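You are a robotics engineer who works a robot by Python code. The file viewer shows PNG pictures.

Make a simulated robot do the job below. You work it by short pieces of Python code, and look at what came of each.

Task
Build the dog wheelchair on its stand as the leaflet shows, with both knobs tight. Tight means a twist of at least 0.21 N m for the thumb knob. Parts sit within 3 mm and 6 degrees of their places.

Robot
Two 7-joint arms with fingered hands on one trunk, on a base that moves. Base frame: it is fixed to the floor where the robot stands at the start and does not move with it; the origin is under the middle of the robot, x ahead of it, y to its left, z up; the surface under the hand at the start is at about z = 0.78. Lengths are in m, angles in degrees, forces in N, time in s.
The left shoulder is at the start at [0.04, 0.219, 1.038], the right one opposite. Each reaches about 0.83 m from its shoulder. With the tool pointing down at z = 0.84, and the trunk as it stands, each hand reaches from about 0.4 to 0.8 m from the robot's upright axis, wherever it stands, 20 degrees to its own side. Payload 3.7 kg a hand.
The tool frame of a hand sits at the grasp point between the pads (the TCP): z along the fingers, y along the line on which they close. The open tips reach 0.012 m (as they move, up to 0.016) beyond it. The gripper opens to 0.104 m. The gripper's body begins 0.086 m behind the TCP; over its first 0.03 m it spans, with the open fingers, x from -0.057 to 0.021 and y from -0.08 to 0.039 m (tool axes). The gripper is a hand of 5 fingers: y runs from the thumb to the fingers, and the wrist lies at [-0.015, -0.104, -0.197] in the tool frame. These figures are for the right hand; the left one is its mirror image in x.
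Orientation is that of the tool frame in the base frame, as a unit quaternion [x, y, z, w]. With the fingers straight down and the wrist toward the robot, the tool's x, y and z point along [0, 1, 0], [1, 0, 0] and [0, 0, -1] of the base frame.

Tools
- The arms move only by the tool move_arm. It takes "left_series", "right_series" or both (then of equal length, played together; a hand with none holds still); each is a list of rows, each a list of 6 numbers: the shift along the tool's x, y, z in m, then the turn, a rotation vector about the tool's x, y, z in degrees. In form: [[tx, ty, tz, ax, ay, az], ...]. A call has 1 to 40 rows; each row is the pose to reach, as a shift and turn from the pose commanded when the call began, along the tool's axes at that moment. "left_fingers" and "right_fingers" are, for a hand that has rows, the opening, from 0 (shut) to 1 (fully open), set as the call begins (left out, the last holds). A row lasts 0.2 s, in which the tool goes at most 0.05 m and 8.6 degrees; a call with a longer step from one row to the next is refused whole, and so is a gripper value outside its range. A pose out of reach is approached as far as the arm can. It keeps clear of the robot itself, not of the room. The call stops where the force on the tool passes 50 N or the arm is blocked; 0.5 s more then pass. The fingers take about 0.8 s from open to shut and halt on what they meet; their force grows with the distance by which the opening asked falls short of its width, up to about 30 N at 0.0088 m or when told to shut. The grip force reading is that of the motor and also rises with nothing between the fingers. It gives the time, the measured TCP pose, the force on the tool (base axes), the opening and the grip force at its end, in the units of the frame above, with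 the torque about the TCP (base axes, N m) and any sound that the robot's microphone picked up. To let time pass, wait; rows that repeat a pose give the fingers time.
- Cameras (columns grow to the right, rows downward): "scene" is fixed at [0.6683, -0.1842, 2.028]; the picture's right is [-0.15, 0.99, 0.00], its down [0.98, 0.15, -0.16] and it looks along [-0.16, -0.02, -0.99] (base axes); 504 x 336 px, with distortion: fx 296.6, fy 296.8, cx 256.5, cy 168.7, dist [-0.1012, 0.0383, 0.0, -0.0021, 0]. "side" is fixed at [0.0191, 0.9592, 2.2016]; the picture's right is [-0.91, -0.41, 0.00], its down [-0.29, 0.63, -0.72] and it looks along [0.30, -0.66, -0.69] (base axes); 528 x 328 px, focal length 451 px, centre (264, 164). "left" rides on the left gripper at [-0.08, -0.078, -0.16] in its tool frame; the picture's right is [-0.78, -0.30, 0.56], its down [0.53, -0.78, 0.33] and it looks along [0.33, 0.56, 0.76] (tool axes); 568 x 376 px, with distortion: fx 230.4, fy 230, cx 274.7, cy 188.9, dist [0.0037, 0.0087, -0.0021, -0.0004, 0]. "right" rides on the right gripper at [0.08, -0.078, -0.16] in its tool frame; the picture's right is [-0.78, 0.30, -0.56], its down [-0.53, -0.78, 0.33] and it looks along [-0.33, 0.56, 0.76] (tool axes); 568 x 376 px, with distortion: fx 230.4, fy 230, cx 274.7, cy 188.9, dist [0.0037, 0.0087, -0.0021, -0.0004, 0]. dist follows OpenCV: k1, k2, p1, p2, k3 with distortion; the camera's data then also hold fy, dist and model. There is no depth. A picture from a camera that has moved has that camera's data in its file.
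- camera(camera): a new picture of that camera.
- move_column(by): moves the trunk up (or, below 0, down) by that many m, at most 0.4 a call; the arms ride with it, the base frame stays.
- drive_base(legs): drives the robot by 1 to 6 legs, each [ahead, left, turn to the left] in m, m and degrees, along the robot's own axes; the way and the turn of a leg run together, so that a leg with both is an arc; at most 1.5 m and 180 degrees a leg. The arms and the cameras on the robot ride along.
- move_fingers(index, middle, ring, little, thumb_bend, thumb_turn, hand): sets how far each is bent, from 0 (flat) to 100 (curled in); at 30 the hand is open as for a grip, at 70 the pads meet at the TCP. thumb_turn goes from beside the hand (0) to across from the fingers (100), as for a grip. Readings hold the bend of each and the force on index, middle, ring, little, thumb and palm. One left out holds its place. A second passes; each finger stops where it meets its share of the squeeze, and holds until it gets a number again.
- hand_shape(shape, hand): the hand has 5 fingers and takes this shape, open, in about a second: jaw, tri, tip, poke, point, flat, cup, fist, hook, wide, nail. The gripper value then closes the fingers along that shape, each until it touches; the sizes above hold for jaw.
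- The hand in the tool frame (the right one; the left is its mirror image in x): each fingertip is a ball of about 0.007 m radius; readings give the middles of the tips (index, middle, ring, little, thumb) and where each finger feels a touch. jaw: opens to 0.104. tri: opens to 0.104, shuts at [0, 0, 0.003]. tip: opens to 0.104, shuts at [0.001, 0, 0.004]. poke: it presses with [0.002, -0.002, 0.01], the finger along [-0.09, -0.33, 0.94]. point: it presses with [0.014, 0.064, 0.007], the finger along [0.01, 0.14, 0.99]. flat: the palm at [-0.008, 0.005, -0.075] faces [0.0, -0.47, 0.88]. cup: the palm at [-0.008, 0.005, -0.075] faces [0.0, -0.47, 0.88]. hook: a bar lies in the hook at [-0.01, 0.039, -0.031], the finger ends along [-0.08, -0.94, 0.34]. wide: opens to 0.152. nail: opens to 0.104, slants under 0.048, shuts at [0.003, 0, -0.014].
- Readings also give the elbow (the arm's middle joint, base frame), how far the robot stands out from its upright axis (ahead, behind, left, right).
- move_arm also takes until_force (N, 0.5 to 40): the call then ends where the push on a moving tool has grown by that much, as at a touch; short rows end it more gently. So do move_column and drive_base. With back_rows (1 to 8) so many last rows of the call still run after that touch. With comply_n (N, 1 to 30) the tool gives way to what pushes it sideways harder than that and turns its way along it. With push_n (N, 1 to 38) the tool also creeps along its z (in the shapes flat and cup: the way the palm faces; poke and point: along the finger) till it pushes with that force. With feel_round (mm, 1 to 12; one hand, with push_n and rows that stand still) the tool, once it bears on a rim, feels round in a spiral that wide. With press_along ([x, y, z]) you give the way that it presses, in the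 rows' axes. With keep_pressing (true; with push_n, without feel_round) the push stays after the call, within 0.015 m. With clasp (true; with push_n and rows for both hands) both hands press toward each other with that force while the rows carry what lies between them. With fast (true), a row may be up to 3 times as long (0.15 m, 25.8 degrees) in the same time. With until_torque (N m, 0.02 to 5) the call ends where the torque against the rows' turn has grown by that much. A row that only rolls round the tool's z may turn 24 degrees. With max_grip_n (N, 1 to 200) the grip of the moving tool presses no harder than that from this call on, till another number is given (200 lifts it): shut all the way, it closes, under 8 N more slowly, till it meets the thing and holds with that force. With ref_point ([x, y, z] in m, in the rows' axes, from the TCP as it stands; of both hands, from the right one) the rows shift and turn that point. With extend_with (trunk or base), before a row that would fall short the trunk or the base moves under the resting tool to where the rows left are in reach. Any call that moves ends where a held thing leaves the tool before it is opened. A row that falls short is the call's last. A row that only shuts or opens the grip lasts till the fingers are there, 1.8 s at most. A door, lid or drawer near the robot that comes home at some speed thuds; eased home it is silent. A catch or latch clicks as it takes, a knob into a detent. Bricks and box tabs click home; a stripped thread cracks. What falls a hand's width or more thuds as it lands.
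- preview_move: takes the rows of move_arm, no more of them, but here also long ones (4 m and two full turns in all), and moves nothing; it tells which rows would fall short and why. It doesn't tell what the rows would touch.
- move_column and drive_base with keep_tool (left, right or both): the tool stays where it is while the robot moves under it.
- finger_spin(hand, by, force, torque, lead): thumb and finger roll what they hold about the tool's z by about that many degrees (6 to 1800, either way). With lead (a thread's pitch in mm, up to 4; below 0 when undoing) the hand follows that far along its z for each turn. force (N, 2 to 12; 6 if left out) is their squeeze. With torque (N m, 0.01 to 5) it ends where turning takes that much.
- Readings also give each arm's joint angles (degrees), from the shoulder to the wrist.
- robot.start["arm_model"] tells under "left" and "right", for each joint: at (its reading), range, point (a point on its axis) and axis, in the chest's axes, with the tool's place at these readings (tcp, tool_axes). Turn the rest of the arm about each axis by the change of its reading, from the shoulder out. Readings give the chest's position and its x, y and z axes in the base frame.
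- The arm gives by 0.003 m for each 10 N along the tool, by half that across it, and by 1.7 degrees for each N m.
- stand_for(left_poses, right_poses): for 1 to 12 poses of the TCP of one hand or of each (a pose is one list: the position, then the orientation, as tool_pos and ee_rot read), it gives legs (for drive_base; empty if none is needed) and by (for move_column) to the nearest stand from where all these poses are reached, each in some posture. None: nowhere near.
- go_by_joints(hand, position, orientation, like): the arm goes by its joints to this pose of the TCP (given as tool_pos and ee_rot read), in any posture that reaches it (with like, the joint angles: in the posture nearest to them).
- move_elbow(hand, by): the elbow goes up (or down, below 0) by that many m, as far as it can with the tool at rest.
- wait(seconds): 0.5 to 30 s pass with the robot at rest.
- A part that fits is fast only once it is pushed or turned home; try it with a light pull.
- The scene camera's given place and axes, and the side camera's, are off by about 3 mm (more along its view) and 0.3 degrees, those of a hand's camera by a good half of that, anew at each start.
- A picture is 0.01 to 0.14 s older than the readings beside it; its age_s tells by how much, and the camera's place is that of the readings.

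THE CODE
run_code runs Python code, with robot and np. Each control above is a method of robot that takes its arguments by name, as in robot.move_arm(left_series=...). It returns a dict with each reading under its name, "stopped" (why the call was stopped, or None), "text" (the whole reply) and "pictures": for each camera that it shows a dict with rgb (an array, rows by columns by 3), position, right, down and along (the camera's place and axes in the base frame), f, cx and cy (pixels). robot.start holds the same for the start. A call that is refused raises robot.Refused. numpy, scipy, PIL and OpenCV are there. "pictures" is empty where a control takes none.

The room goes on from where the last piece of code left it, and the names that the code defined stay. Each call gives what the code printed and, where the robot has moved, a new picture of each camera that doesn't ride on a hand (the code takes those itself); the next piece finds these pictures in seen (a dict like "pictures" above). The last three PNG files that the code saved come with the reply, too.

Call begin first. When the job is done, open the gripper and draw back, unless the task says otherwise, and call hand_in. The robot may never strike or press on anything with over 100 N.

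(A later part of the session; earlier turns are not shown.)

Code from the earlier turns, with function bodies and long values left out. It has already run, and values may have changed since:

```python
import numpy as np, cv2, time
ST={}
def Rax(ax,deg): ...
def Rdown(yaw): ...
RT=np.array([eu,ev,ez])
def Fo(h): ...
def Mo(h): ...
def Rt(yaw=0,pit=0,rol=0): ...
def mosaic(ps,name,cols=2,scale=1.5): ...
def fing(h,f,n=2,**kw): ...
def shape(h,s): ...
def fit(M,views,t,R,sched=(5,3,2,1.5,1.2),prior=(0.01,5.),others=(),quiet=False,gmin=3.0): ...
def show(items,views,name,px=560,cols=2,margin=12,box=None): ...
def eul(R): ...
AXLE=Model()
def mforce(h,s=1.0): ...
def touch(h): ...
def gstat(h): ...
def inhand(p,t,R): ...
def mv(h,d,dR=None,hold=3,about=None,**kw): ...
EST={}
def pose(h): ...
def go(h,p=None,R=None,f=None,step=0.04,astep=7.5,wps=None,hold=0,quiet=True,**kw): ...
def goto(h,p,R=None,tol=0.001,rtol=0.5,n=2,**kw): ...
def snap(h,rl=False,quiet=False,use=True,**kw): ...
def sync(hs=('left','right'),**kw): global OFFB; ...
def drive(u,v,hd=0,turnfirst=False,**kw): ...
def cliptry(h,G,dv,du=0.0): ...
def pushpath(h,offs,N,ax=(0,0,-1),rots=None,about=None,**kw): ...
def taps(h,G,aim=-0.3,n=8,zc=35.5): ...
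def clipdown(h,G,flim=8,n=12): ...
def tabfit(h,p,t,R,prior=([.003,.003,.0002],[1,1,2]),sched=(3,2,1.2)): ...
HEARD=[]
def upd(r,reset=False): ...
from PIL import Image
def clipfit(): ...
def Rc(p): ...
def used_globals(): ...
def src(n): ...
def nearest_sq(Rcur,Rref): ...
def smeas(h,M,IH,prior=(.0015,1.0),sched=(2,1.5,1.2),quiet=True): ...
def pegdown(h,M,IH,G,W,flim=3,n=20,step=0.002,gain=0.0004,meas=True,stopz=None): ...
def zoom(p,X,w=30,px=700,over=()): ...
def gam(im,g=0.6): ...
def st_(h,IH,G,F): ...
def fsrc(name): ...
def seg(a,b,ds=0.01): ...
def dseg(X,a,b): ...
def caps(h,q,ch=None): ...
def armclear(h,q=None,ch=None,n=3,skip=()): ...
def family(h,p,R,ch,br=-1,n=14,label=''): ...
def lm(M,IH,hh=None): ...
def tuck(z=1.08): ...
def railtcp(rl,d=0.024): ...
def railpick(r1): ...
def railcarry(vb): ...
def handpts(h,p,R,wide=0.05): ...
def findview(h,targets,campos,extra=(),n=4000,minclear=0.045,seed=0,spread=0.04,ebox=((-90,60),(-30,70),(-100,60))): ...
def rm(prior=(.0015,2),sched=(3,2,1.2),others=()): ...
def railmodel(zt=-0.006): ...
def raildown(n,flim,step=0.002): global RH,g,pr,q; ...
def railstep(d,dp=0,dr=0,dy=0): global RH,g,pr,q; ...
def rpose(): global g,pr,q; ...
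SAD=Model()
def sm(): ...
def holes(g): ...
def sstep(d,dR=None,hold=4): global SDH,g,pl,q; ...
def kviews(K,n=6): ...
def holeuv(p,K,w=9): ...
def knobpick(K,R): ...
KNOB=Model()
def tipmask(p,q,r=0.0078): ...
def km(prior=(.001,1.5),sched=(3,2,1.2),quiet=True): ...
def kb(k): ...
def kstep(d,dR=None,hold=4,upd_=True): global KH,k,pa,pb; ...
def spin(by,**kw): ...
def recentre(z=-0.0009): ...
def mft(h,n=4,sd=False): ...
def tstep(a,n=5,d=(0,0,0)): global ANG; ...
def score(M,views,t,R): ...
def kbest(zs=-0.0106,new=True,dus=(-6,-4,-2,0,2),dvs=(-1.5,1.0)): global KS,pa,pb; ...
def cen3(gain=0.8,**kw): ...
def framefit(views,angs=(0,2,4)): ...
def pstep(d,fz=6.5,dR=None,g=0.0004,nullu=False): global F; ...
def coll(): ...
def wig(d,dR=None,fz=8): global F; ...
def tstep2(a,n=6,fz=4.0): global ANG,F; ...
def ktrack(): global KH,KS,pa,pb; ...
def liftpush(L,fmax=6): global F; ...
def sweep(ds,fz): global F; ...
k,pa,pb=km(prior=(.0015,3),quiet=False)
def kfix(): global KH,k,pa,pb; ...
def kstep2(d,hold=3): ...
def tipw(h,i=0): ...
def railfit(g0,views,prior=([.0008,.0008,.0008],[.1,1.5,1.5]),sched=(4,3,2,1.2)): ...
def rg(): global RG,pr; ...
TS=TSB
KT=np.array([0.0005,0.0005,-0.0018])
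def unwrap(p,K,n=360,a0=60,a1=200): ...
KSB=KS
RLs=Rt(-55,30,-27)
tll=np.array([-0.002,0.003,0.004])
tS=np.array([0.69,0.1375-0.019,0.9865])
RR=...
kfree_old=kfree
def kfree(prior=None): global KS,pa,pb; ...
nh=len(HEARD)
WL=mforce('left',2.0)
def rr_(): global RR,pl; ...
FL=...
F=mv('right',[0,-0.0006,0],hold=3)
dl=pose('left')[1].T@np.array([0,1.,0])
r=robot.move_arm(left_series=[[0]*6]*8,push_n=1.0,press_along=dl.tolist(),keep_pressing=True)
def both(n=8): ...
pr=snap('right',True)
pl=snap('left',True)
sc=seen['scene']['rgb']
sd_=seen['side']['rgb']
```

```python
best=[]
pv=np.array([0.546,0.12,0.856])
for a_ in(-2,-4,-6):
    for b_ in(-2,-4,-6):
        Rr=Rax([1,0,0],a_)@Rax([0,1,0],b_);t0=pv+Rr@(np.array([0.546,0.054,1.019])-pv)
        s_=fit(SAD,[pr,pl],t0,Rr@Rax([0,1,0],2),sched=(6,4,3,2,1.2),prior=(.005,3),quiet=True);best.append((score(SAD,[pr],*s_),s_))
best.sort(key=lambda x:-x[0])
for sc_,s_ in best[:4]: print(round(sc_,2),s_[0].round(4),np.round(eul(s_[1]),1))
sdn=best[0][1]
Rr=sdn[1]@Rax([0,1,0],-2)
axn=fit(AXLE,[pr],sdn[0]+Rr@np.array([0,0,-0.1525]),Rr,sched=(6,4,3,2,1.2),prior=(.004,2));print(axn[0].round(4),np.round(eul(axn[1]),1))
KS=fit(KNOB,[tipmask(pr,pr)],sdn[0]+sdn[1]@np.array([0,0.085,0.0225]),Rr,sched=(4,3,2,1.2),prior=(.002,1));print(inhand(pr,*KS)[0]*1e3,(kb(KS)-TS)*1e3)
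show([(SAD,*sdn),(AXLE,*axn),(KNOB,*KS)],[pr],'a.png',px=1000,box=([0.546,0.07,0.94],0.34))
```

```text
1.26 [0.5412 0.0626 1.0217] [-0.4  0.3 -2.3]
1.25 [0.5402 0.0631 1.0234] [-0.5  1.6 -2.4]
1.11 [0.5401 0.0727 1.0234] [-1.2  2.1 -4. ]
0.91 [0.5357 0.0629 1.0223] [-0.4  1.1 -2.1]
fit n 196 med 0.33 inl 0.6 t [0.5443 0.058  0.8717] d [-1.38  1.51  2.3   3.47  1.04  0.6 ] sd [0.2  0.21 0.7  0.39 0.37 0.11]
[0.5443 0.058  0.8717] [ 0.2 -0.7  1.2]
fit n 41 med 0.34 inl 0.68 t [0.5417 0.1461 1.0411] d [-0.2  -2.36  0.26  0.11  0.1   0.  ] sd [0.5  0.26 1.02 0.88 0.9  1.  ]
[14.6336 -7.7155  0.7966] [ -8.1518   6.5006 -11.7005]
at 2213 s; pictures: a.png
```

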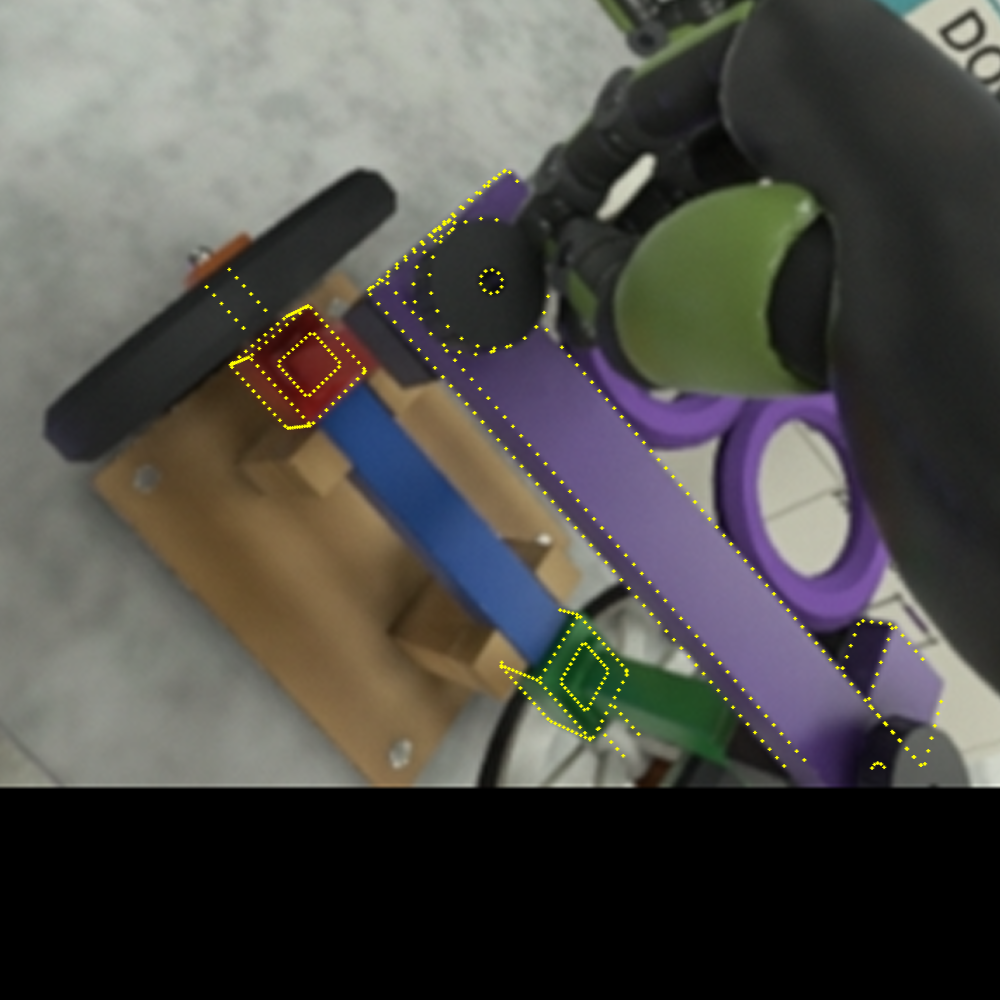

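```python
EST['left'][2]+=100
for i in range(4):
    FL=mv('left',[0,-0.003,0],hold=1,step=0.001);print(FL.round(1),ST['left_finger forces'][0],Fo('right').round(1),tipw('left').round(4),HEARD[nh:])
for i in range(5):
    F=mv('right',[0.0025,-0.002,0.0004],hold=2,step=0.001);print(F.round(1),Fo('left').round(1),ST['left_finger forces'][0],HEARD[nh:])
mv('right',[0,0,0.035],hold=1,step=0.006)
fing('right',0.42,4,max_grip_n=8)
pr=snap('right',True,quiet=True);pl=snap('left',True,quiet=True)
sdn,axn=framefit([pr],(0,-1));print(rr_(),ST['left_finger forces'],Fo('left'))
show([(SAD,*sdn),(AXLE,*axn)],[pr,pl],'a.png',px=800,box=([0.546,0.07,0.94],0.34))
```

```text
[ 0.2 -0.4  0.8] 1.6 [ 2.7 -1.6 -0.3] [0.6928 0.1261 0.987 ] []
[0.5 2.2 1.1] 0.0 [ 3.1 -1.9 -0.1] [0.6922 0.1236 0.9877] []
[-0.5  2.2  1.4] 0.0 [ 3.4 -1.2 -0.9] [0.6926 0.1191 0.9879] []
[-0.3  4.3  0.8] 0.0 [ 2.  -2.2 -0.5] [0.693  0.1162 0.9881] []
[ 1.4  0.2 -0. ] [ 1.2  2.5 -0.8] 0.1 []
[ 1.8  1.  -0.5] [1.1 1.5 1.1] 0.0 []
[ 0.8  0.5 -0.2] [1.  2.6 1.5] 0.1 []
[ 0.2  0.3 -0. ] [0.3 0.3 0.7] 0.0 []
[ 0.2  0.2 -0.3] [-0.8 -0.2  0.1] 0.0 []
saddle [0.5492 0.0575 1.0201] [-0.2  3.3 -0.5] axle [0.5449 0.057  0.8702] [0.2 3.4 2.2]
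(np.float64(-0.47), np.float64(138.6), array([691.6, 115.7, 988. ])) [0.0, 0.1, 0.1, 0.0, 0.0, 0.0] [ 1.031   0.6458 -0.7   ]
at 2229 s; pictures: scene, side, a.png
```

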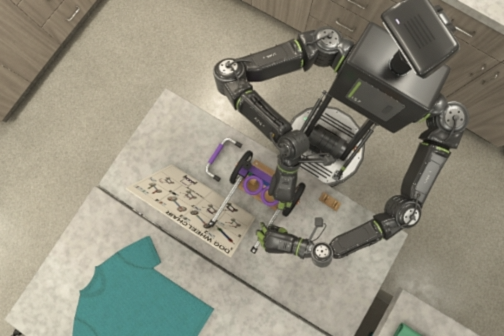

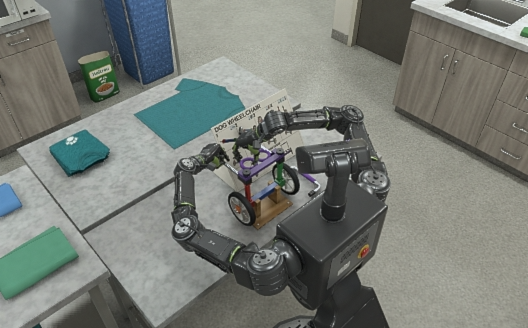

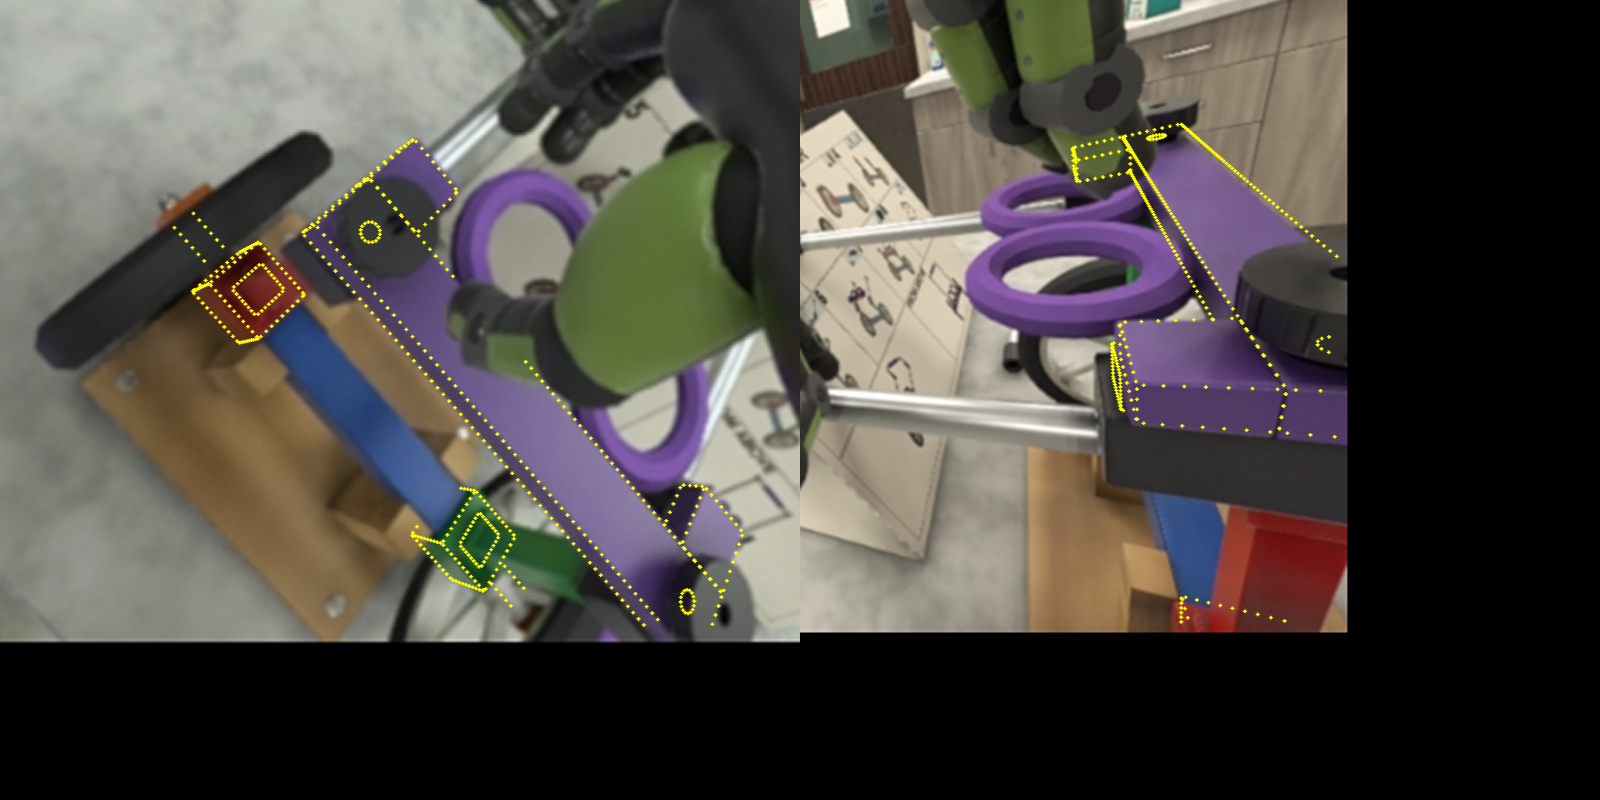

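```python
mv('left',[0,0,0.05],hold=1,step=0.008)
go('left',wps=[(tS+[0,0.08,0.07]-RLs@tll,RLs),(np.array([0.60,0.33,1.11]),RLs)],step=0.025)
go('left',[0.46,0.41,1.13],Rt(-5,-5,-50),step=0.025)
drive(0.04,0.225,0);sync()
shape('left','tri');fing('left',0.15,3)
for w_ in[([0.40,0.246,1.03],Rt(-7,-20,-90)),(np.array([0.428,0.138,0.992]),Rt(-7,-28,-95))]: go('left',*w_,step=0.025,hold=1);print(armclear('left',n=2),ST['left_joint angles'])
kfree=kfree_old
Rk=Rax([0,1,0],0.5)@Rdown(55)
goto('right',KSB[0]+[0,0.002,0.03]-Rk@KT,Rk,step=0.015)
kbest(zs=-0.011,dus=(-3,0,1.5),dvs=(0,2,4))
sdn,axn=framefit([pa,pb],(0,));print(HEARD[nh:])
show([(SAD,*sdn),(AXLE,*axn),(KNOB,*KS)],[pa,pb],'a.png',px=800,box=([0.546,0.09,0.96],0.3))
```

```text
base [ 0.0389  0.2258 -0.4   ] 
reloc left n 23 med 0.14 dx [-1.29 -0.19  1.75  0.   -0.01 -0.  ]
reloc right n 67 med 0.13 dx [-0.38  0.45  1.29 -0.03 -0.01 -0.02]
OFFB [-0.   0.   0.6]
[(213, 'hand', 'table'), (220, 'wrist', 'table')] [38.5, 62.8, -64.6, 134.2, 35.9, -12.4, 130.1]
[(115, 'hand', 'wheelL'), (139, 'wrist', 'wheelL')] [33.2, 35.9, -62.6, 122.4, 26.0, -26.3, 136.3]
right at [0.5522 0.1397 1.0698] err [0.4 0.  0. ] [-0.   0.   0.1] F [0.5 0.2 0.3] gap 0.0436 q [88, 38, -71, 96, 89, -71, 2]
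knob [  0.5   1.6 -10.6] [0.7 0.3] in hand [ 1.5  0.5 27.4] score [1.49 1.49 1.49 1.49 1.49 1.49]
saddle [0.5499 0.057  1.019 ] [-0.2  0.6  0.1] axle [0.5463 0.0563 0.8654] [ 0.1  2.8 -0. ]
[]
at 2248 s; pictures: scene, side, a.png
```

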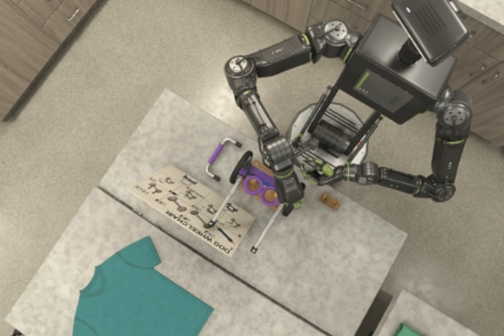

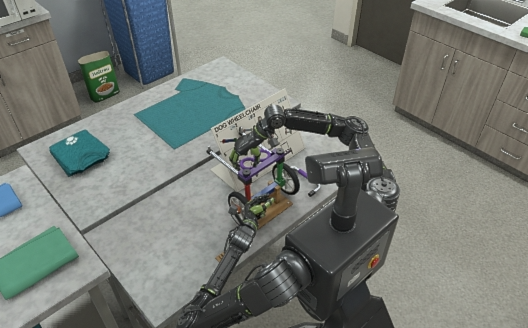

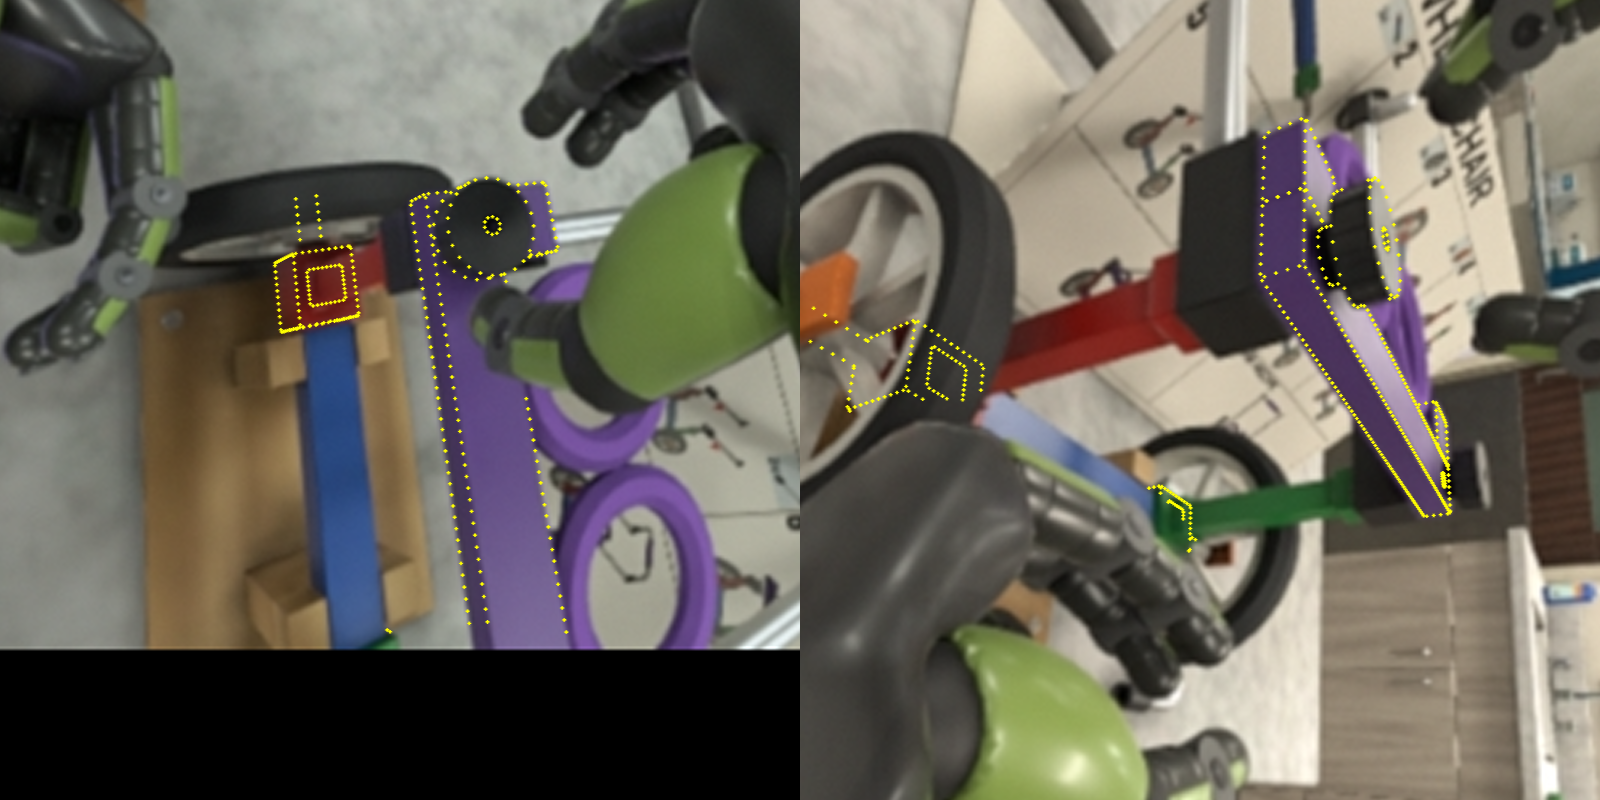

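```python
TS=np.array([0.5503,0.1406,1.0368]);KT=np.array([-0.0003,0.0005,-0.0018]);h='right'
ih=inhand(pa,*KS)[0];mv(h,pa['tool'][1]@(ih-KT-[0,0,0.011]),hold=2);kfree()
cen3(0.95,until_force=3);cen3()
nh=len(HEARD)
for f_,N in((0.19,3),(0.19,8),(0.175,15),(0.16,23)):
    fing(h,f_,3,max_grip_n=N);gstat(h)
F=mv(h,[0,0,0],hold=4);print(F.round(1));kfree()
```

```text
knob [  0.4  -0.  -10.6] [0.9 0.4] in hand [-0.9  1.4  8.1]
knob [ -0.1   0.2 -10.6] [1.2 0.3] in hand [-0.1 -0.5 -1.7]
knob [ -0.1   0.3 -10.3] [1.2 0.3] in hand [ 0.1  0.9 -0.8]
right t 2253.3 z 1.0413 gap 0.0254 ff [2.2, 1.1, 0.0, 0.0, 1.8] tips [[9, 19, 4], [-9, 19, 3], [0, -21, 3]] touch [[6.4, 13.7, 4.2], [-6.8, 13.2, 3.7], [0.9, -14.2, 2.7]] F [0.3 1.9 0.1] M [-0.02 -0.01  0.02] 
right t 2254.1 z 1.0413 gap 0.0251 ff [3.0, 2.1, 0.0, 0.1, 3.9] tips [[9, 18, 3], [-8, 18, 5], [0, -19, 3]] touch [[6.2, 13.5, 3.4], [-6.0, 13.3, 2.8], [1.7, -14.1, 2.6]] F [-0.   1.8 -0.2] M [0.02 0.02 0.01] 
right t 2254.8 z 1.0413 gap 0.0217 ff [6.0, 4.7, 0.1, 0.0, 8.5] tips [[9, 18, 3], [-8, 18, 5], [0, -20, 3]] touch [[5.9, 14.2, 4.1], [-6.2, 13.1, 3.4], [0.2, -14.2, 2.9]] F [0.3 1.1 1.1] M [ 0.02 -0.03  0.01] 
right t 2255.6 z 1.0413 gap 0.0216 ff [6.2, 4.3, 0.1, 0.0, 9.5] tips [[10, 18, 4], [-8, 18, 5], [0, -20, 3]] touch [[7.0, 13.4, 3.6], [-6.2, 12.7, 4.2], [1.1, -14.3, 2.8]] F [-0.5  1.1  0.7] M [ 0.03 -0.03  0.01] 
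[0.1 1.1 0.5]
knob [ -0.7   0.4 -10.6] [0.4 0.1] in hand [ 0.6  0.  -0.4]
at 2257 s; pictures: scene, side
```

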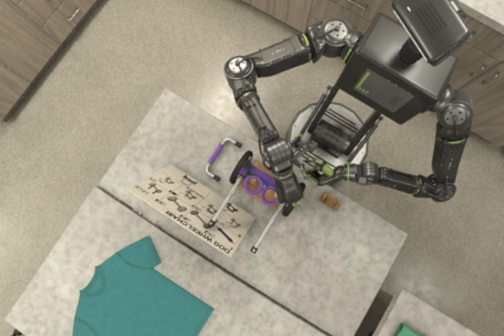

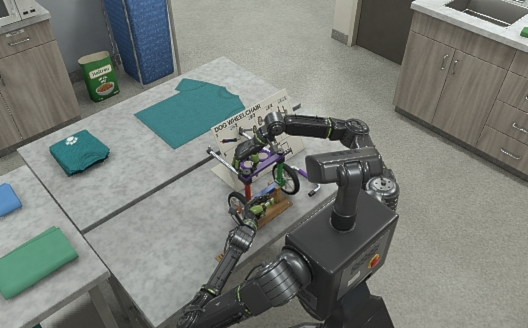

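```python
F=mv(h,[0,0.0005,-0.0008],hold=3);print(F.round(1))
for f_ in(0.125,0.09):
    fing(h,f_,4,max_grip_n=23);gstat(h)
    if ST[h+'_finger forces'][4]>20: break
F=mv(h,[0,0,0],hold=4);print(F.round(1));kfree();IMS=[(0,0,pb,KS)]
ANG=0;last=-1
for a in(4,4,6):
    Mz,Tm=tstep2(a,n=5,fz=1.5);IMS.append((ANG,Mz,pb,KS))
    if Mz>0.255 or np.linalg.norm(F[:2])>2.8 or len(HEARD)>nh or Tm[2,0]>1.6 or Mz<last-0.05 or abs(inhand(pa,*KS)[0][0])>0.0022: break
    last=Mz
```

```text
[-0.  -0.2  1.8]
right t 2258.9 z 1.0408 gap 0.0202 ff [11.6, 9.3, 0.0, 0.0, 21.4] tips [[9, 17, 3], [-10, 17, 4], [1, -18, 2]] touch [[6.7, 14.5, 3.8], [-8.5, 13.3, 3.6], [0.4, -13.6, 2.3]] F [ 0.2 -0.8  2. ] M [ 0.03 -0.02  0.06] 
[ 0.1 -0.5  2.1]
knob [  0.5   0.4 -10.7] [ 0.7 -0. ] in hand [-0.2  0.5 -1.1]
ang 4 F [0.3 0.1 2.5] Mz 0.138 ff [12.6 10.1 22.3] tips [[9.1, 17.2], [-8.7, 17.0], [-0.8, -19.2]] [] knob [  0.4   0.1 -10.8] [0.8 0. ] in hand [-0.7  0.7 -1. ]
ang 8 F [ 0.7 -0.1  1. ] Mz 0.134 ff [13.   9.2 22. ] tips [[9.1, 17.2], [-8.7, 17.0], [-0.8, -19.2]] [] knob [ -0.4   0.  -10.8] [0.5 0.1] in hand [-0.2  0.3 -0.8]
ang 14 F [ 0.2 -0.   0.4] Mz 0.136 ff [15.3  9.4 21.9] tips [[9.3, 17.1], [-8.9, 16.8], [0.1, -19.2]] [] knob [  0.2   0.4 -10.5] [ 0.4 -0.2] in hand [-0.3  0.2 -0.9]
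at 2267 s; pictures: scene, side
```

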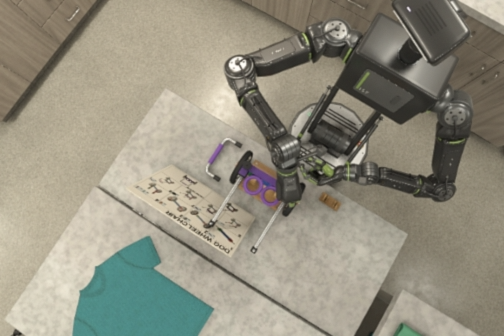

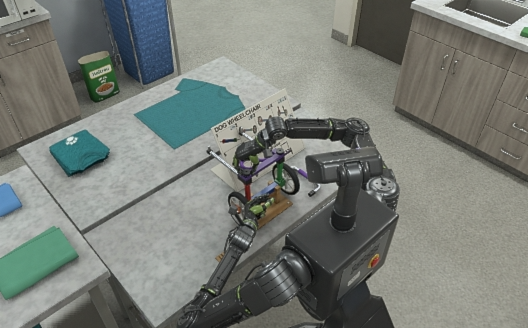

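```python
def ribs(IMS,name='a.png',a0=80,a1=220):
    st=np.vstack([np.vstack([unwrap(x[2],x[3],a0=a0,a1=a1),np.zeros((2,360))]) for x in IMS])
    Image.fromarray(np.clip((st-10)*5,0,255).astype(np.uint8)).resize((1400,st.shape[0]*4)).save(name)
ribs(IMS);mosaic([gam(zoom(x[2],x[3][0]-[0,0,0.005],28,460),0.5) for x in IMS],'b.png',4,1);print([eul(x[2]['tool'][1])[0].round(1) for x in IMS],eul(pa['tool'][1]))
```

```text
[np.float64(-176.6), np.float64(-176.6), np.float64(-176.6), np.float64(-176.6)] [ 131.39   -0.54 -179.71]
at 2267 s; pictures: a.png, b.png
```

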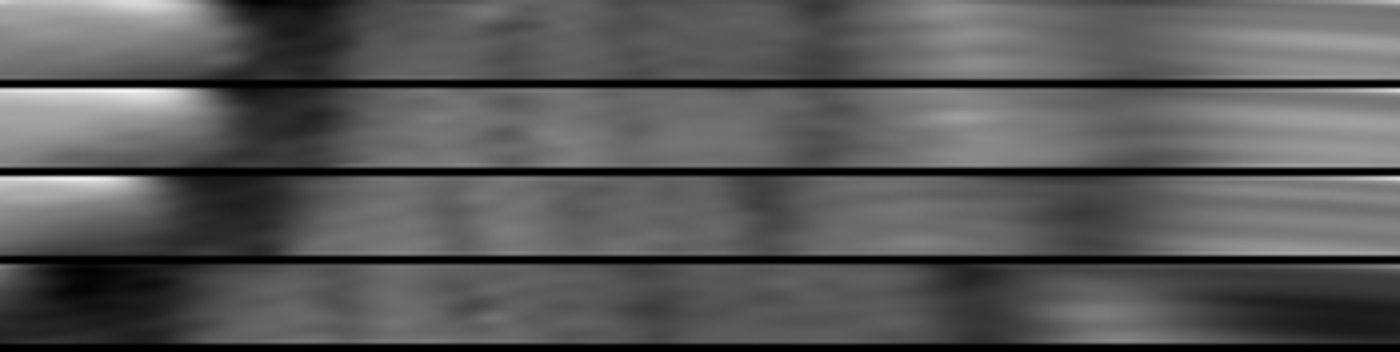

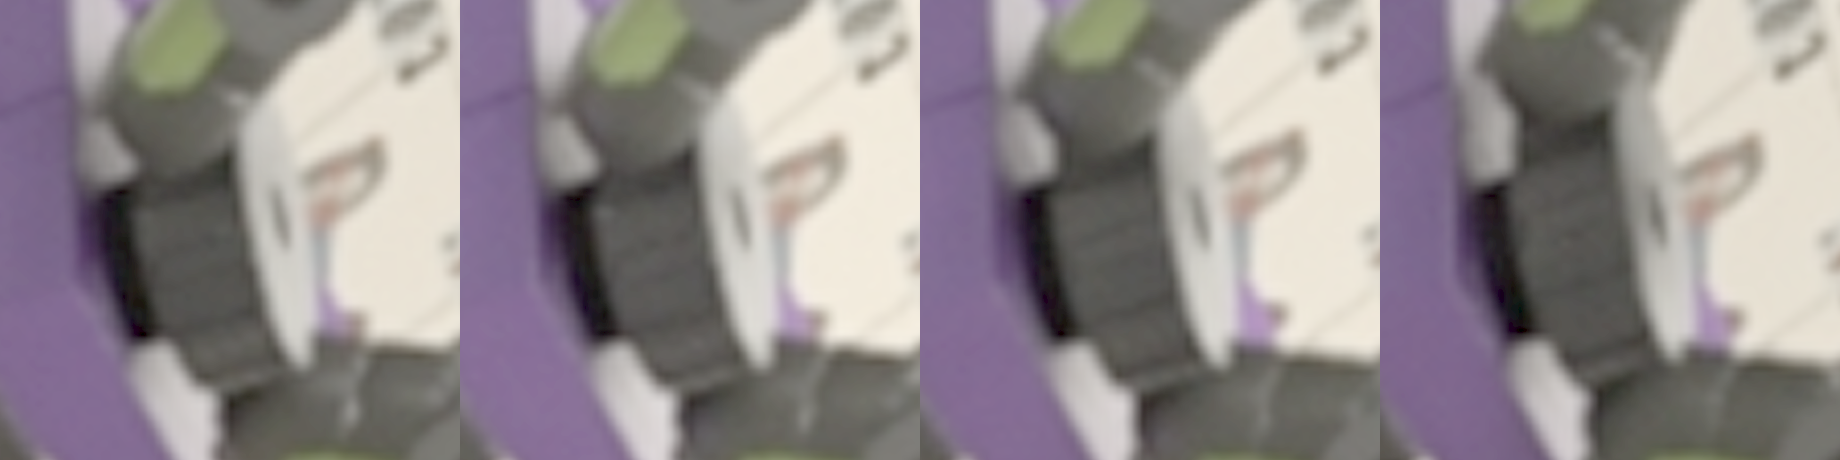

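```python
def tstep3(a,n=5,fz=1.5,astep=0.6):
    global ANG,F
    c=np.clip(np.where(np.abs(F)>0.8,F,0)*[1,1,0]*0.0003,-0.0006,0.0006)+[0,0,np.clip((F[2]-fz)*0.0004,-0.0008,0.0004)]
    mv(h,c,Rax([0,0,1],-a),hold=0,about=KS[0],astep=astep);ANG+=a
    Fs=[];Ms=[Mo(h)];Ts=[]
    for i in range(n):
        upd(robot.move_arm(**{h+'_series':[[0]*6]}));Fs.append(Fo(h));Ms.append(Mo(h));Ts.append(np.array(ST[h+'_fingertips'])[[0,1,4]])
    F=np.mean(Fs,0);M=np.mean(Ms,0);Tm=np.mean(Ts,0)*1e3
    print('ang',ANG,'F',F.round(1),'Mz %.3f'%M[2],np.array(Ms)[:,2].round(2),'ff',np.array(ST[h+'_finger forces'])[[0,1,4]],'tx',Tm[:,0].round(1),HEARD[nh:],end=' ');kfree();print('     yaw',(eul(pa['tool'][1])[0]-90).round(1))
    return M[2],Tm
for a in(2,2,2,2,3,3):
    Mz,Tm=tstep3(a);IMS.append((ANG,Mz,pb,KS))
    if Mz>0.255 or np.linalg.norm(F[:2])>2.8 or len(HEARD)>nh or Tm[2,0]>1.6 or abs(inhand(pa,*KS)[0][0])>0.0022: break
ribs(IMS)
```

```text
ang 16 F [-0.1  1.8  0.5] Mz 0.115 [0.12 0.13 0.13 0.12 0.11 0.08] ff [14.1 10.1 20.9] tx [ 9.6 -9.1  0.3] [] knob [  0.6   0.2 -10.4] [ 0.4 -0.1] in hand [-0.1  0.1 -1.1]
     yaw 39.4
ang 18 F [ 0.1 -1.   2.7] Mz 0.078 [0.04 0.07 0.07 0.09 0.11 0.09] ff [13.5 10.5 22.2] tx [ 9.6 -9.1 -1.6] [] knob [  0.1   0.5 -10.5] [ 0.3 -0.2] in hand [-0.9 -0.2 -1.2]
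     yaw 37.2
ang 20 F [-0.3 -0.   2.7] Mz 0.155 [0.18 0.14 0.12 0.14 0.17 0.18] ff [13.8 10.7 22.8] tx [ 9.6 -9.1 -0.9] [] knob [  0.2   0.1 -10.4] [ 0.3 -0.2] in hand [-0.9 -0.1 -1. ]
     yaw 35.4
ang 22 F [ 0.2 -1.1  0.3] Mz 0.168 [0.22 0.14 0.17 0.15 0.17 0.16] ff [13.9 10.  22.3] tx [ 9.6 -9.1 -1.7] [] knob [  0.1   0.5 -10.4] [ 0.3 -0.4] in hand [-0.7  0.  -1. ]
     yaw 33.7
ang 25 F [-0.1  1.3 -0. ] Mz 0.167 [0.14 0.16 0.2  0.15 0.17 0.18] ff [15.2  9.4 21.6] tx [ 9.6 -9.1 -1.7] [] knob [ -0.1  -0.3 -10.6] [-0.  -0.3] in hand [-0.9  0.2 -0.6]
     yaw 30.4
ang 28 F [-0.5  0.3  2.7] Mz 0.173 [0.17 0.18 0.17 0.19 0.17 0.16] ff [14.7  9.7 22.3] tx [ 9.6 -9.1 -1.7] [] knob [  1.   -0.  -10.5] [-0.  -0.3] in hand [-1.2  0.7 -0.2]
     yaw 27.5
at 2283 s; pictures: scene, side, a.png
```

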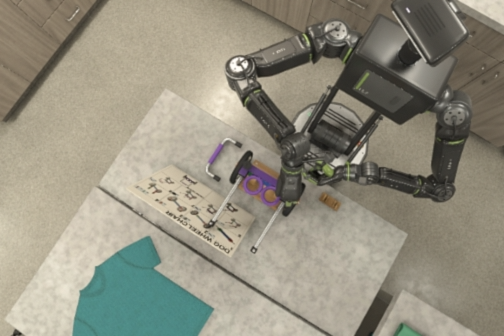

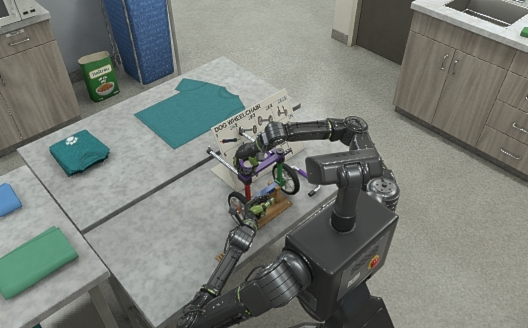

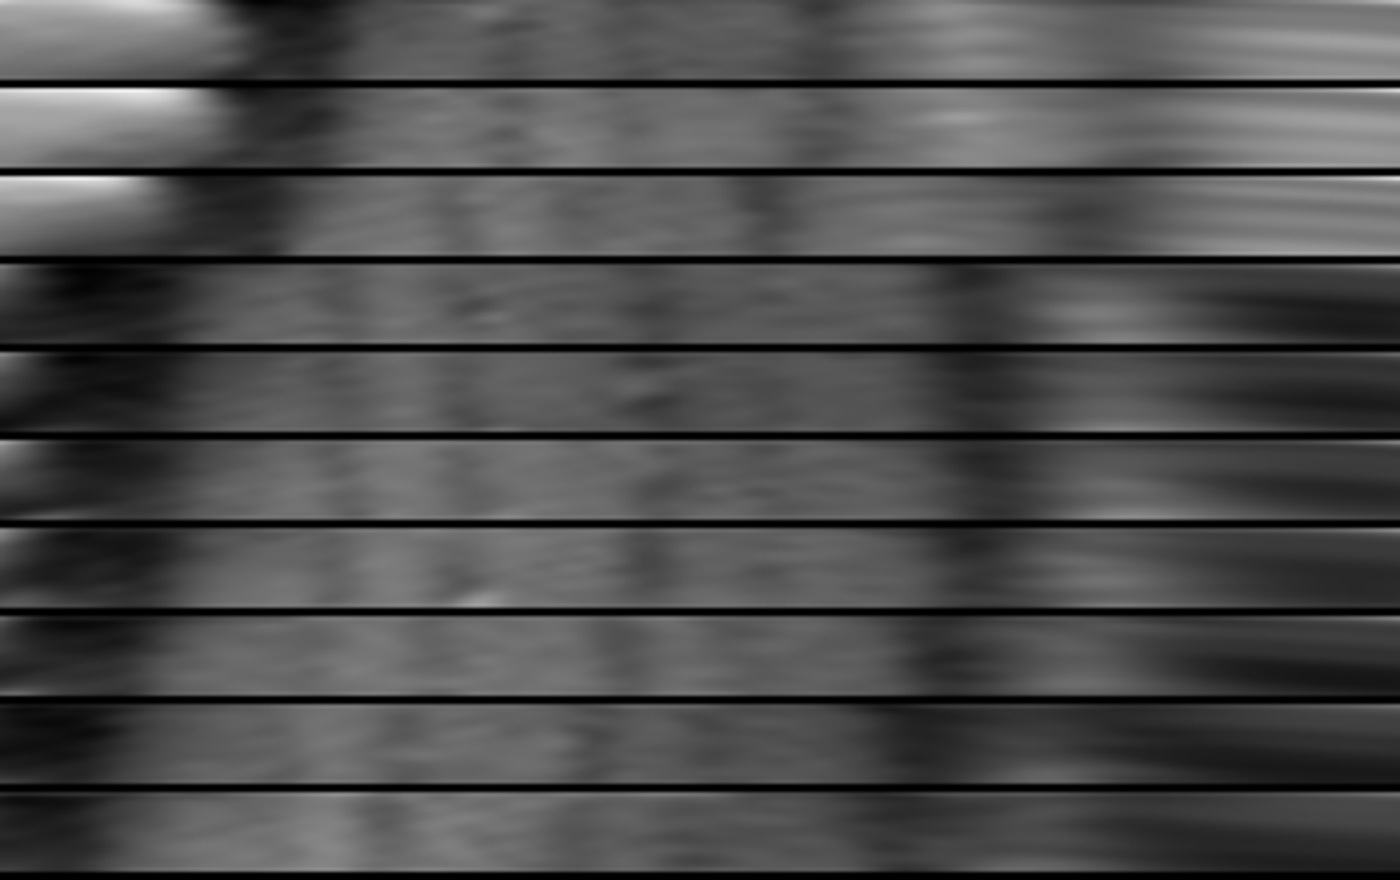

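```python
def regrip(yaw,fz=1.5,f=0.122,N=23):
    global F,KT
    mv(h,[0,0,0],Rax([0,0,1],3),hold=0,about=KS[0],astep=1.5)
    fing(h,0.40,4,max_grip_n=8);kfree()
    y0=eul(pose(h)[1])[0]-90;dy=(yaw-y0+180)%360-180
    mv(h,[0,0,0],Rax([0,0,1],dy),hold=1,about=KS[0],astep=6);kfree()
    cen3(0.9);cen3()
    for f_,N_ in((0.19,3),(0.17,9)): fing(h,f_,3,max_grip_n=N_)
    F=mv(h,[0,0,0],hold=3);print(F.round(1))
    if np.linalg.norm(F[:2])>0.8: F=mv(h,np.clip(F*[1,1,0]*0.0004,-0.0007,0.0007),hold=3);print(F.round(1))
    fing(h,f,4,max_grip_n=N);gstat(h);F=mv(h,[0,0,0],hold=3);print(F.round(1));kfree()
KT=np.array([0.0,0.0005,-0.0022])
regrip(70);IMS=[(0,0,pb,KS)];ANG=0
for a in(4,4,5,5,5,5,5,5):
    Mz,Tm=tstep3(a,astep=0.8);IMS.append((ANG,Mz,pb,KS))
    if Mz>0.25 or np.linalg.norm(F[:2])>2.8 or len(HEARD)>nh or Tm[2,0]>1.6 or abs(inhand(pa,*KS)[0][0])>0.0022: break
ribs(IMS)
```

```text
knob [  0.1  -0.2 -10.5] [1.  0.2] in hand [ 0.1  0.  -1.9]
knob [  0.4  -0.3 -10.7] [1.2 0.7] in hand [-0.6 -0.3 -1.6]
knob [ -0.2  -0.4 -10.6] [1.2 0.5] in hand [ 1.   1.2 -3.4]
knob [ -0.3   0.2 -10.6] [1.2 0.7] in hand [-0.   0.8 -2. ]
[ 0.1  0.4 -0.1]
right t 2293.5 z 1.0401 gap 0.0196 ff [11.7, 10.8, 0.1, 0.1, 21.4] tips [[10, 17, 4], [-8, 18, 4], [0, -19, 2]] touch [[8.0, 13.4, 4.2], [-6.2, 14.4, 4.1], [0.0, -14.0, 3.4]] F [-0.5  0.6 -0.3] M [ 0.01 -0.01 -0.06] 
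[ 0.4 -0.1 -0.1]
knob [ -0.2  -0.4 -10.7] [0.7 0.6] in hand [ 0.4  0.1 -2.5]
ang 4 F [-0.1  0.3  0.2] Mz 0.058 [0.02 0.05 0.06 0.04 0.09 0.09] ff [13.2 11.  22.3] tx [ 9.2 -7.7 -0.3] [] knob [ -1.3   0.1 -10.9] [0.3 0.6] in hand [ 0.1  0.4 -2.3]
     yaw 66.3
ang 8 F [ 0.2 -0.2  0.6] Mz 0.163 [0.16 0.19 0.16 0.18 0.17 0.12] ff [13.9 11.4 22.3] tx [ 8.5 -7.7 -0.9] [] knob [ -0.1  -0.1 -10.6] [0.4 0.3] in hand [-0.4  0.1 -2.6]
     yaw 62.4
ang 13 F [-0.2 -0.3  0.8] Mz 0.152 [0.2  0.16 0.15 0.14 0.12 0.14] ff [12.9  8.9 21.4] tx [ 8.5 -9.7  0.1] [] knob [ -0.6   0.1 -10.6] [0.6 0.3] in hand [-0.8  0.1 -2.7]
     yaw 57.3
ang 18 F [-0.2 -0.2  2.5] Mz 0.203 [0.23 0.18 0.2  0.21 0.23 0.17] ff [15.5 10.3 23.1] tx [ 7.8 -9.7 -1.2] [] knob [  0.2   0.1 -10.6] [0.6 0. ] in hand [-1.8  0.2 -2.6]
     yaw 52.4
ang 23 F [-0.   1.3  2.2] Mz 0.232 [0.22 0.23 0.24 0.24 0.22 0.24] ff [16.1 10.5 22.8] tx [ 6.7 -9.7 -1.2] [] knob [  0.6  -0.2 -10.6] [ 0.8 -0.1] in hand [-1.7  0.2 -2.8]
     yaw 47.6
ang 28 F [ 0.1 -0.1  0.6] Mz 0.210 [0.23 0.19 0.13 0.22 0.24 0.25] ff [16.6 10.6 23.3] tx [ 6.7 -8.5 -1.3] [] knob [  0.7  -0.6 -10.8] [ 0.8 -0.2] in hand [-1.9  0.4 -1.8]
     yaw 42.4
ang 33 F [-0.5 -0.2  2.8] Mz 0.247 [0.23 0.27 0.24 0.26 0.25 0.23] ff [16.4 10.9 23.2] tx [ 6.7 -8.6 -0.2] [] knob [  0.3   0.1 -10.5] [ 0.9 -0.1] in hand [-1.2  0.3 -2.7]
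     yaw 37.4
ang 38 F [-0.1 -1.2 -0.1] Mz 0.253 [0.28 0.24 0.25 0.25 0.26 0.24] ff [14.4 10.7 23.4] tx [  6.7 -10.4  -1.8] [] knob [  0.2   0.2 -10.5] [ 1.  -0.1] in hand [-1.4  0.4 -2.6]
     yaw 32.5
at 2320 s; pictures: scene, side, a.png
```

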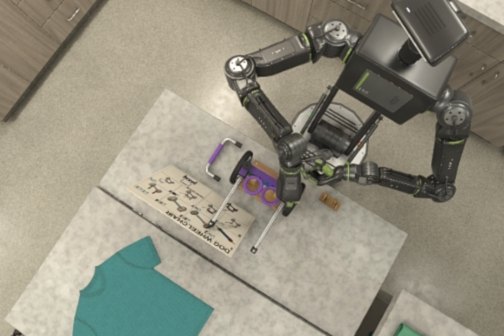

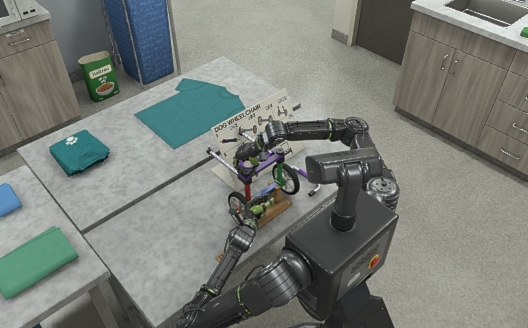

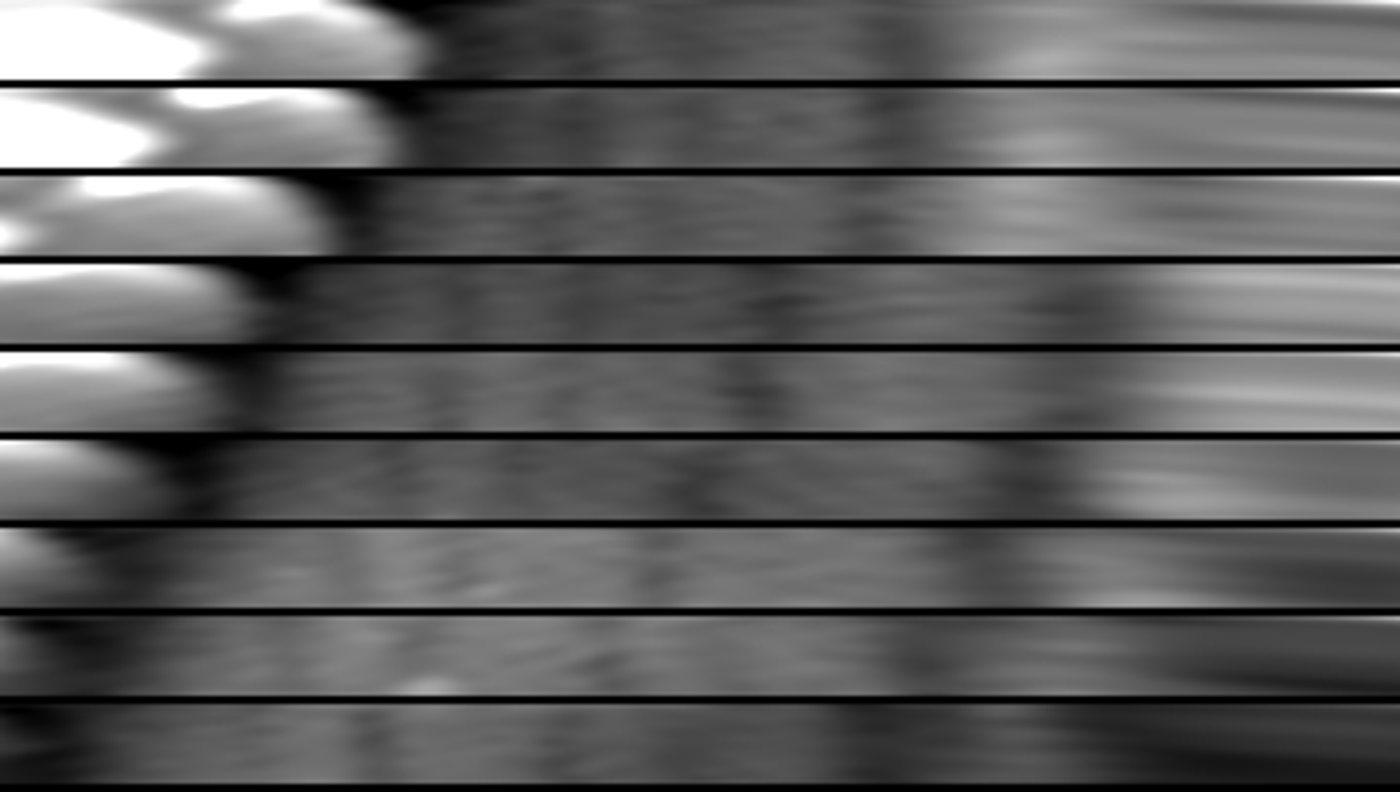

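```python
for a in(4,4):
    Mz,Tm=tstep3(a,n=8,astep=0.8);IMS.append((ANG,Mz,pb,KS))
    if Mz>0.272 or np.linalg.norm(F[:2])>2.8 or len(HEARD)>nh or Tm[2,0]>1.2 or abs(inhand(pa,*KS)[0][0])>0.0022: break
mv(h,[0,0,0],Rax([0,0,1],4),hold=0,about=KS[0],astep=1.5);gstat(h)
fing(h,0.42,4,max_grip_n=8);gstat(h);kfree();IMS.append((ANG,0,pb,KS))
ribs(IMS[-5:],a0=60,a1=200)
mv(h,[0,0,0.05],hold=1,step=0.01);print(HEARD[nh:])
```

```text
ang 42 F [-1.2 -1.3 -0. ] Mz 0.273 [0.26 0.22 0.29 0.27 0.28 0.29 0.28 0.26 0.31] ff [14.3 10.2 23.5] tx [  6.7 -10.4  -1.3] [] knob [  0.6   0.1 -10.5] [ 1.1 -0. ] in hand [-2.1  0.4 -2.2]
     yaw 28.5
right t 2324.3 z 1.0395 gap 0.0198 ff [14.8, 9.0, 0.1, 0.0, 22.4] tips [[7, 17, 4], [-10, 18, 4], [0, -19, 1]] touch [[4.1, 13.0, 4.6], [-8.6, 12.8, 4.0], [-0.5, -13.1, 2.0]] F [-1.1 -1.2  0.7] M [-0.02  0.03  0.19] 
right t 2326.5 z 1.0395 gap 0.044 ff [0.0, 0.0, 0.0, 0.1, 0.0] tips [[8, 29, 4], [-9, 30, 4], [0, -30, 2]] touch None F [ 0.  -0.3 -0.4] M [0.04 0.02 0.  ] 
knob [  0.3  -0.3 -10.5] [1.4 0.2] in hand [-1.5 -0.2 -2.3]
[]
at 2328 s; pictures: scene, side, a.png
```

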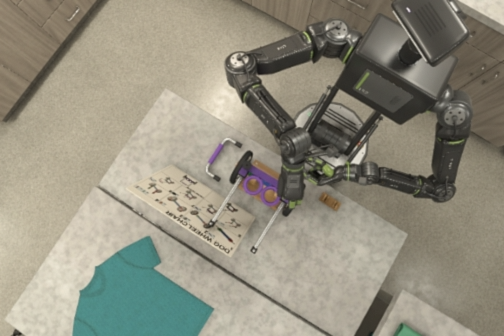

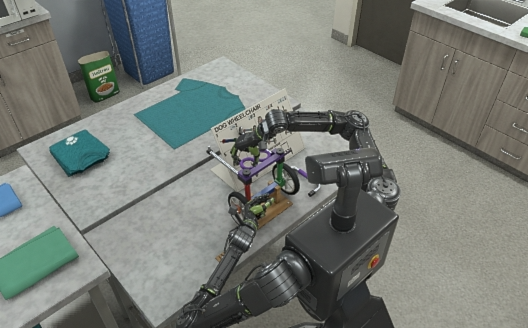

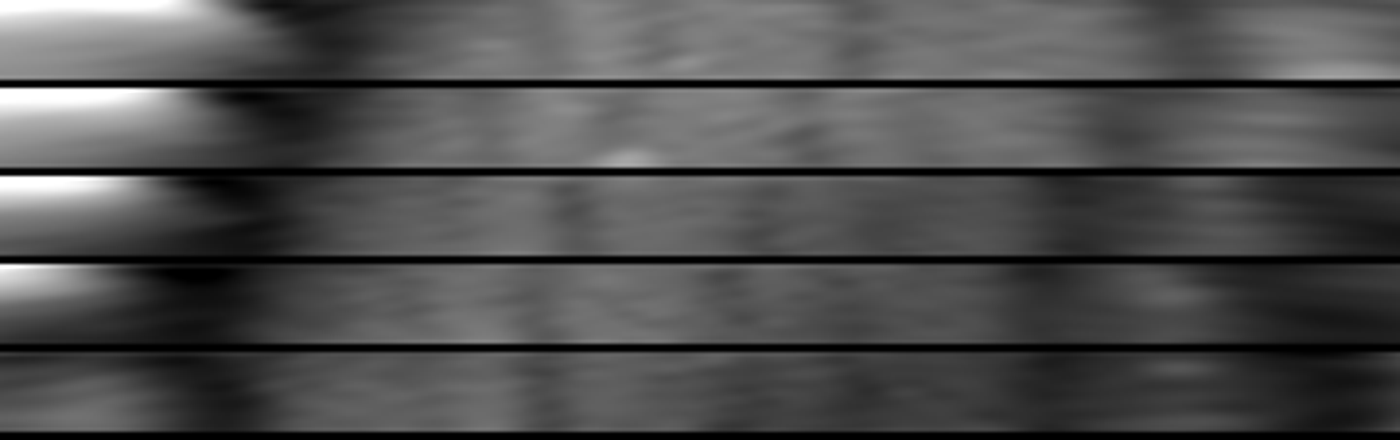

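```python
go('left',[0.40,0.246,1.03],Rt(-7,-20,-90),step=0.025)
go('left',[0.40,0.36,1.14],Rt(-5,-5,-60),step=0.025)
go('right',[0.55,0.14,1.13],Rdown(65),step=0.025)
drive(0.04,0.06,0);sync()
for w_ in[([0.40,0.08,1.05],Rt(-7,-20,-90)),(np.array([0.428,-0.03,0.992]),Rt(-7,-28,-95))]: go('left',*w_,step=0.025,hold=1);print(armclear('left',n=2),ST['left_joint angles'])
TS=np.array([0.5500,-0.0290,1.0365])
Rk=Rax([0,1,0],0.5)@Rdown(65)
goto('right',TS+[0,0,0.0055+0.03]-Rk@KT,Rk,step=0.015)
kbest(zs=-0.0105,dus=(-3,0,1.5),dvs=(-1,1))
ih=inhand(pa,*KS)[0];mv(h,pa['tool'][1]@(ih-KT-[0,0,0.011]),hold=2);kfree()
cen3(0.95,until_force=3);cen3()
show([(KNOB,*KS)],[pa,pb],'b.png',px=700,margin=45);print(HEARD[nh:])
```

```text
base [ 0.04    0.0571 -0.4   ] 
reloc left n 83 med 0.11 dx [-1.17  0.39 -0.99  0.03  0.01 -0.05]
reloc right n 73 med 0.1 dx [ 0.27 -1.35 -0.5   0.01  0.04 -0.04]
OFFB [-0.5 -0.4  0.2]
[(144, 'hand', 'red'), (145, 'hand', 'saddle')] [44.0, 64.4, -66.5, 136.5, 34.8, -13.9, 135.5]
[(96, 'hand', 'wheelL'), (105, 'hand', 'railR')] [34.0, 36.3, -64.4, 122.6, 22.6, -25.7, 140.0]
right at [ 0.5496 -0.0294  1.0694] err [-0.2  0.1 -0.4] [ 0. -0.  0.] F [ 0.2 -0.2  0.5] gap 0.044 q [86, 37, -68, 93, 95, -73, -11]
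knob [  0.7  -0.9 -10.9] [0.4 0.9] in hand [-1.5 -0.8 28.2] score [1.46 1.46 1.45 1.45 1.45 1.44]
knob [  0.5  -1.  -11. ] [0.6 1. ] in hand [ 0.   1.8 10. ]
knob [  0.1  -0.8 -11. ] [1.1 1. ] in hand [-0.1  0.7 -1.2]
knob [  0.3  -0.8 -11. ] [1.1 0.9] in hand [ 0.2 -0.2 -2.3]
[]
at 2346 s; pictures: scene, side, b.png
```

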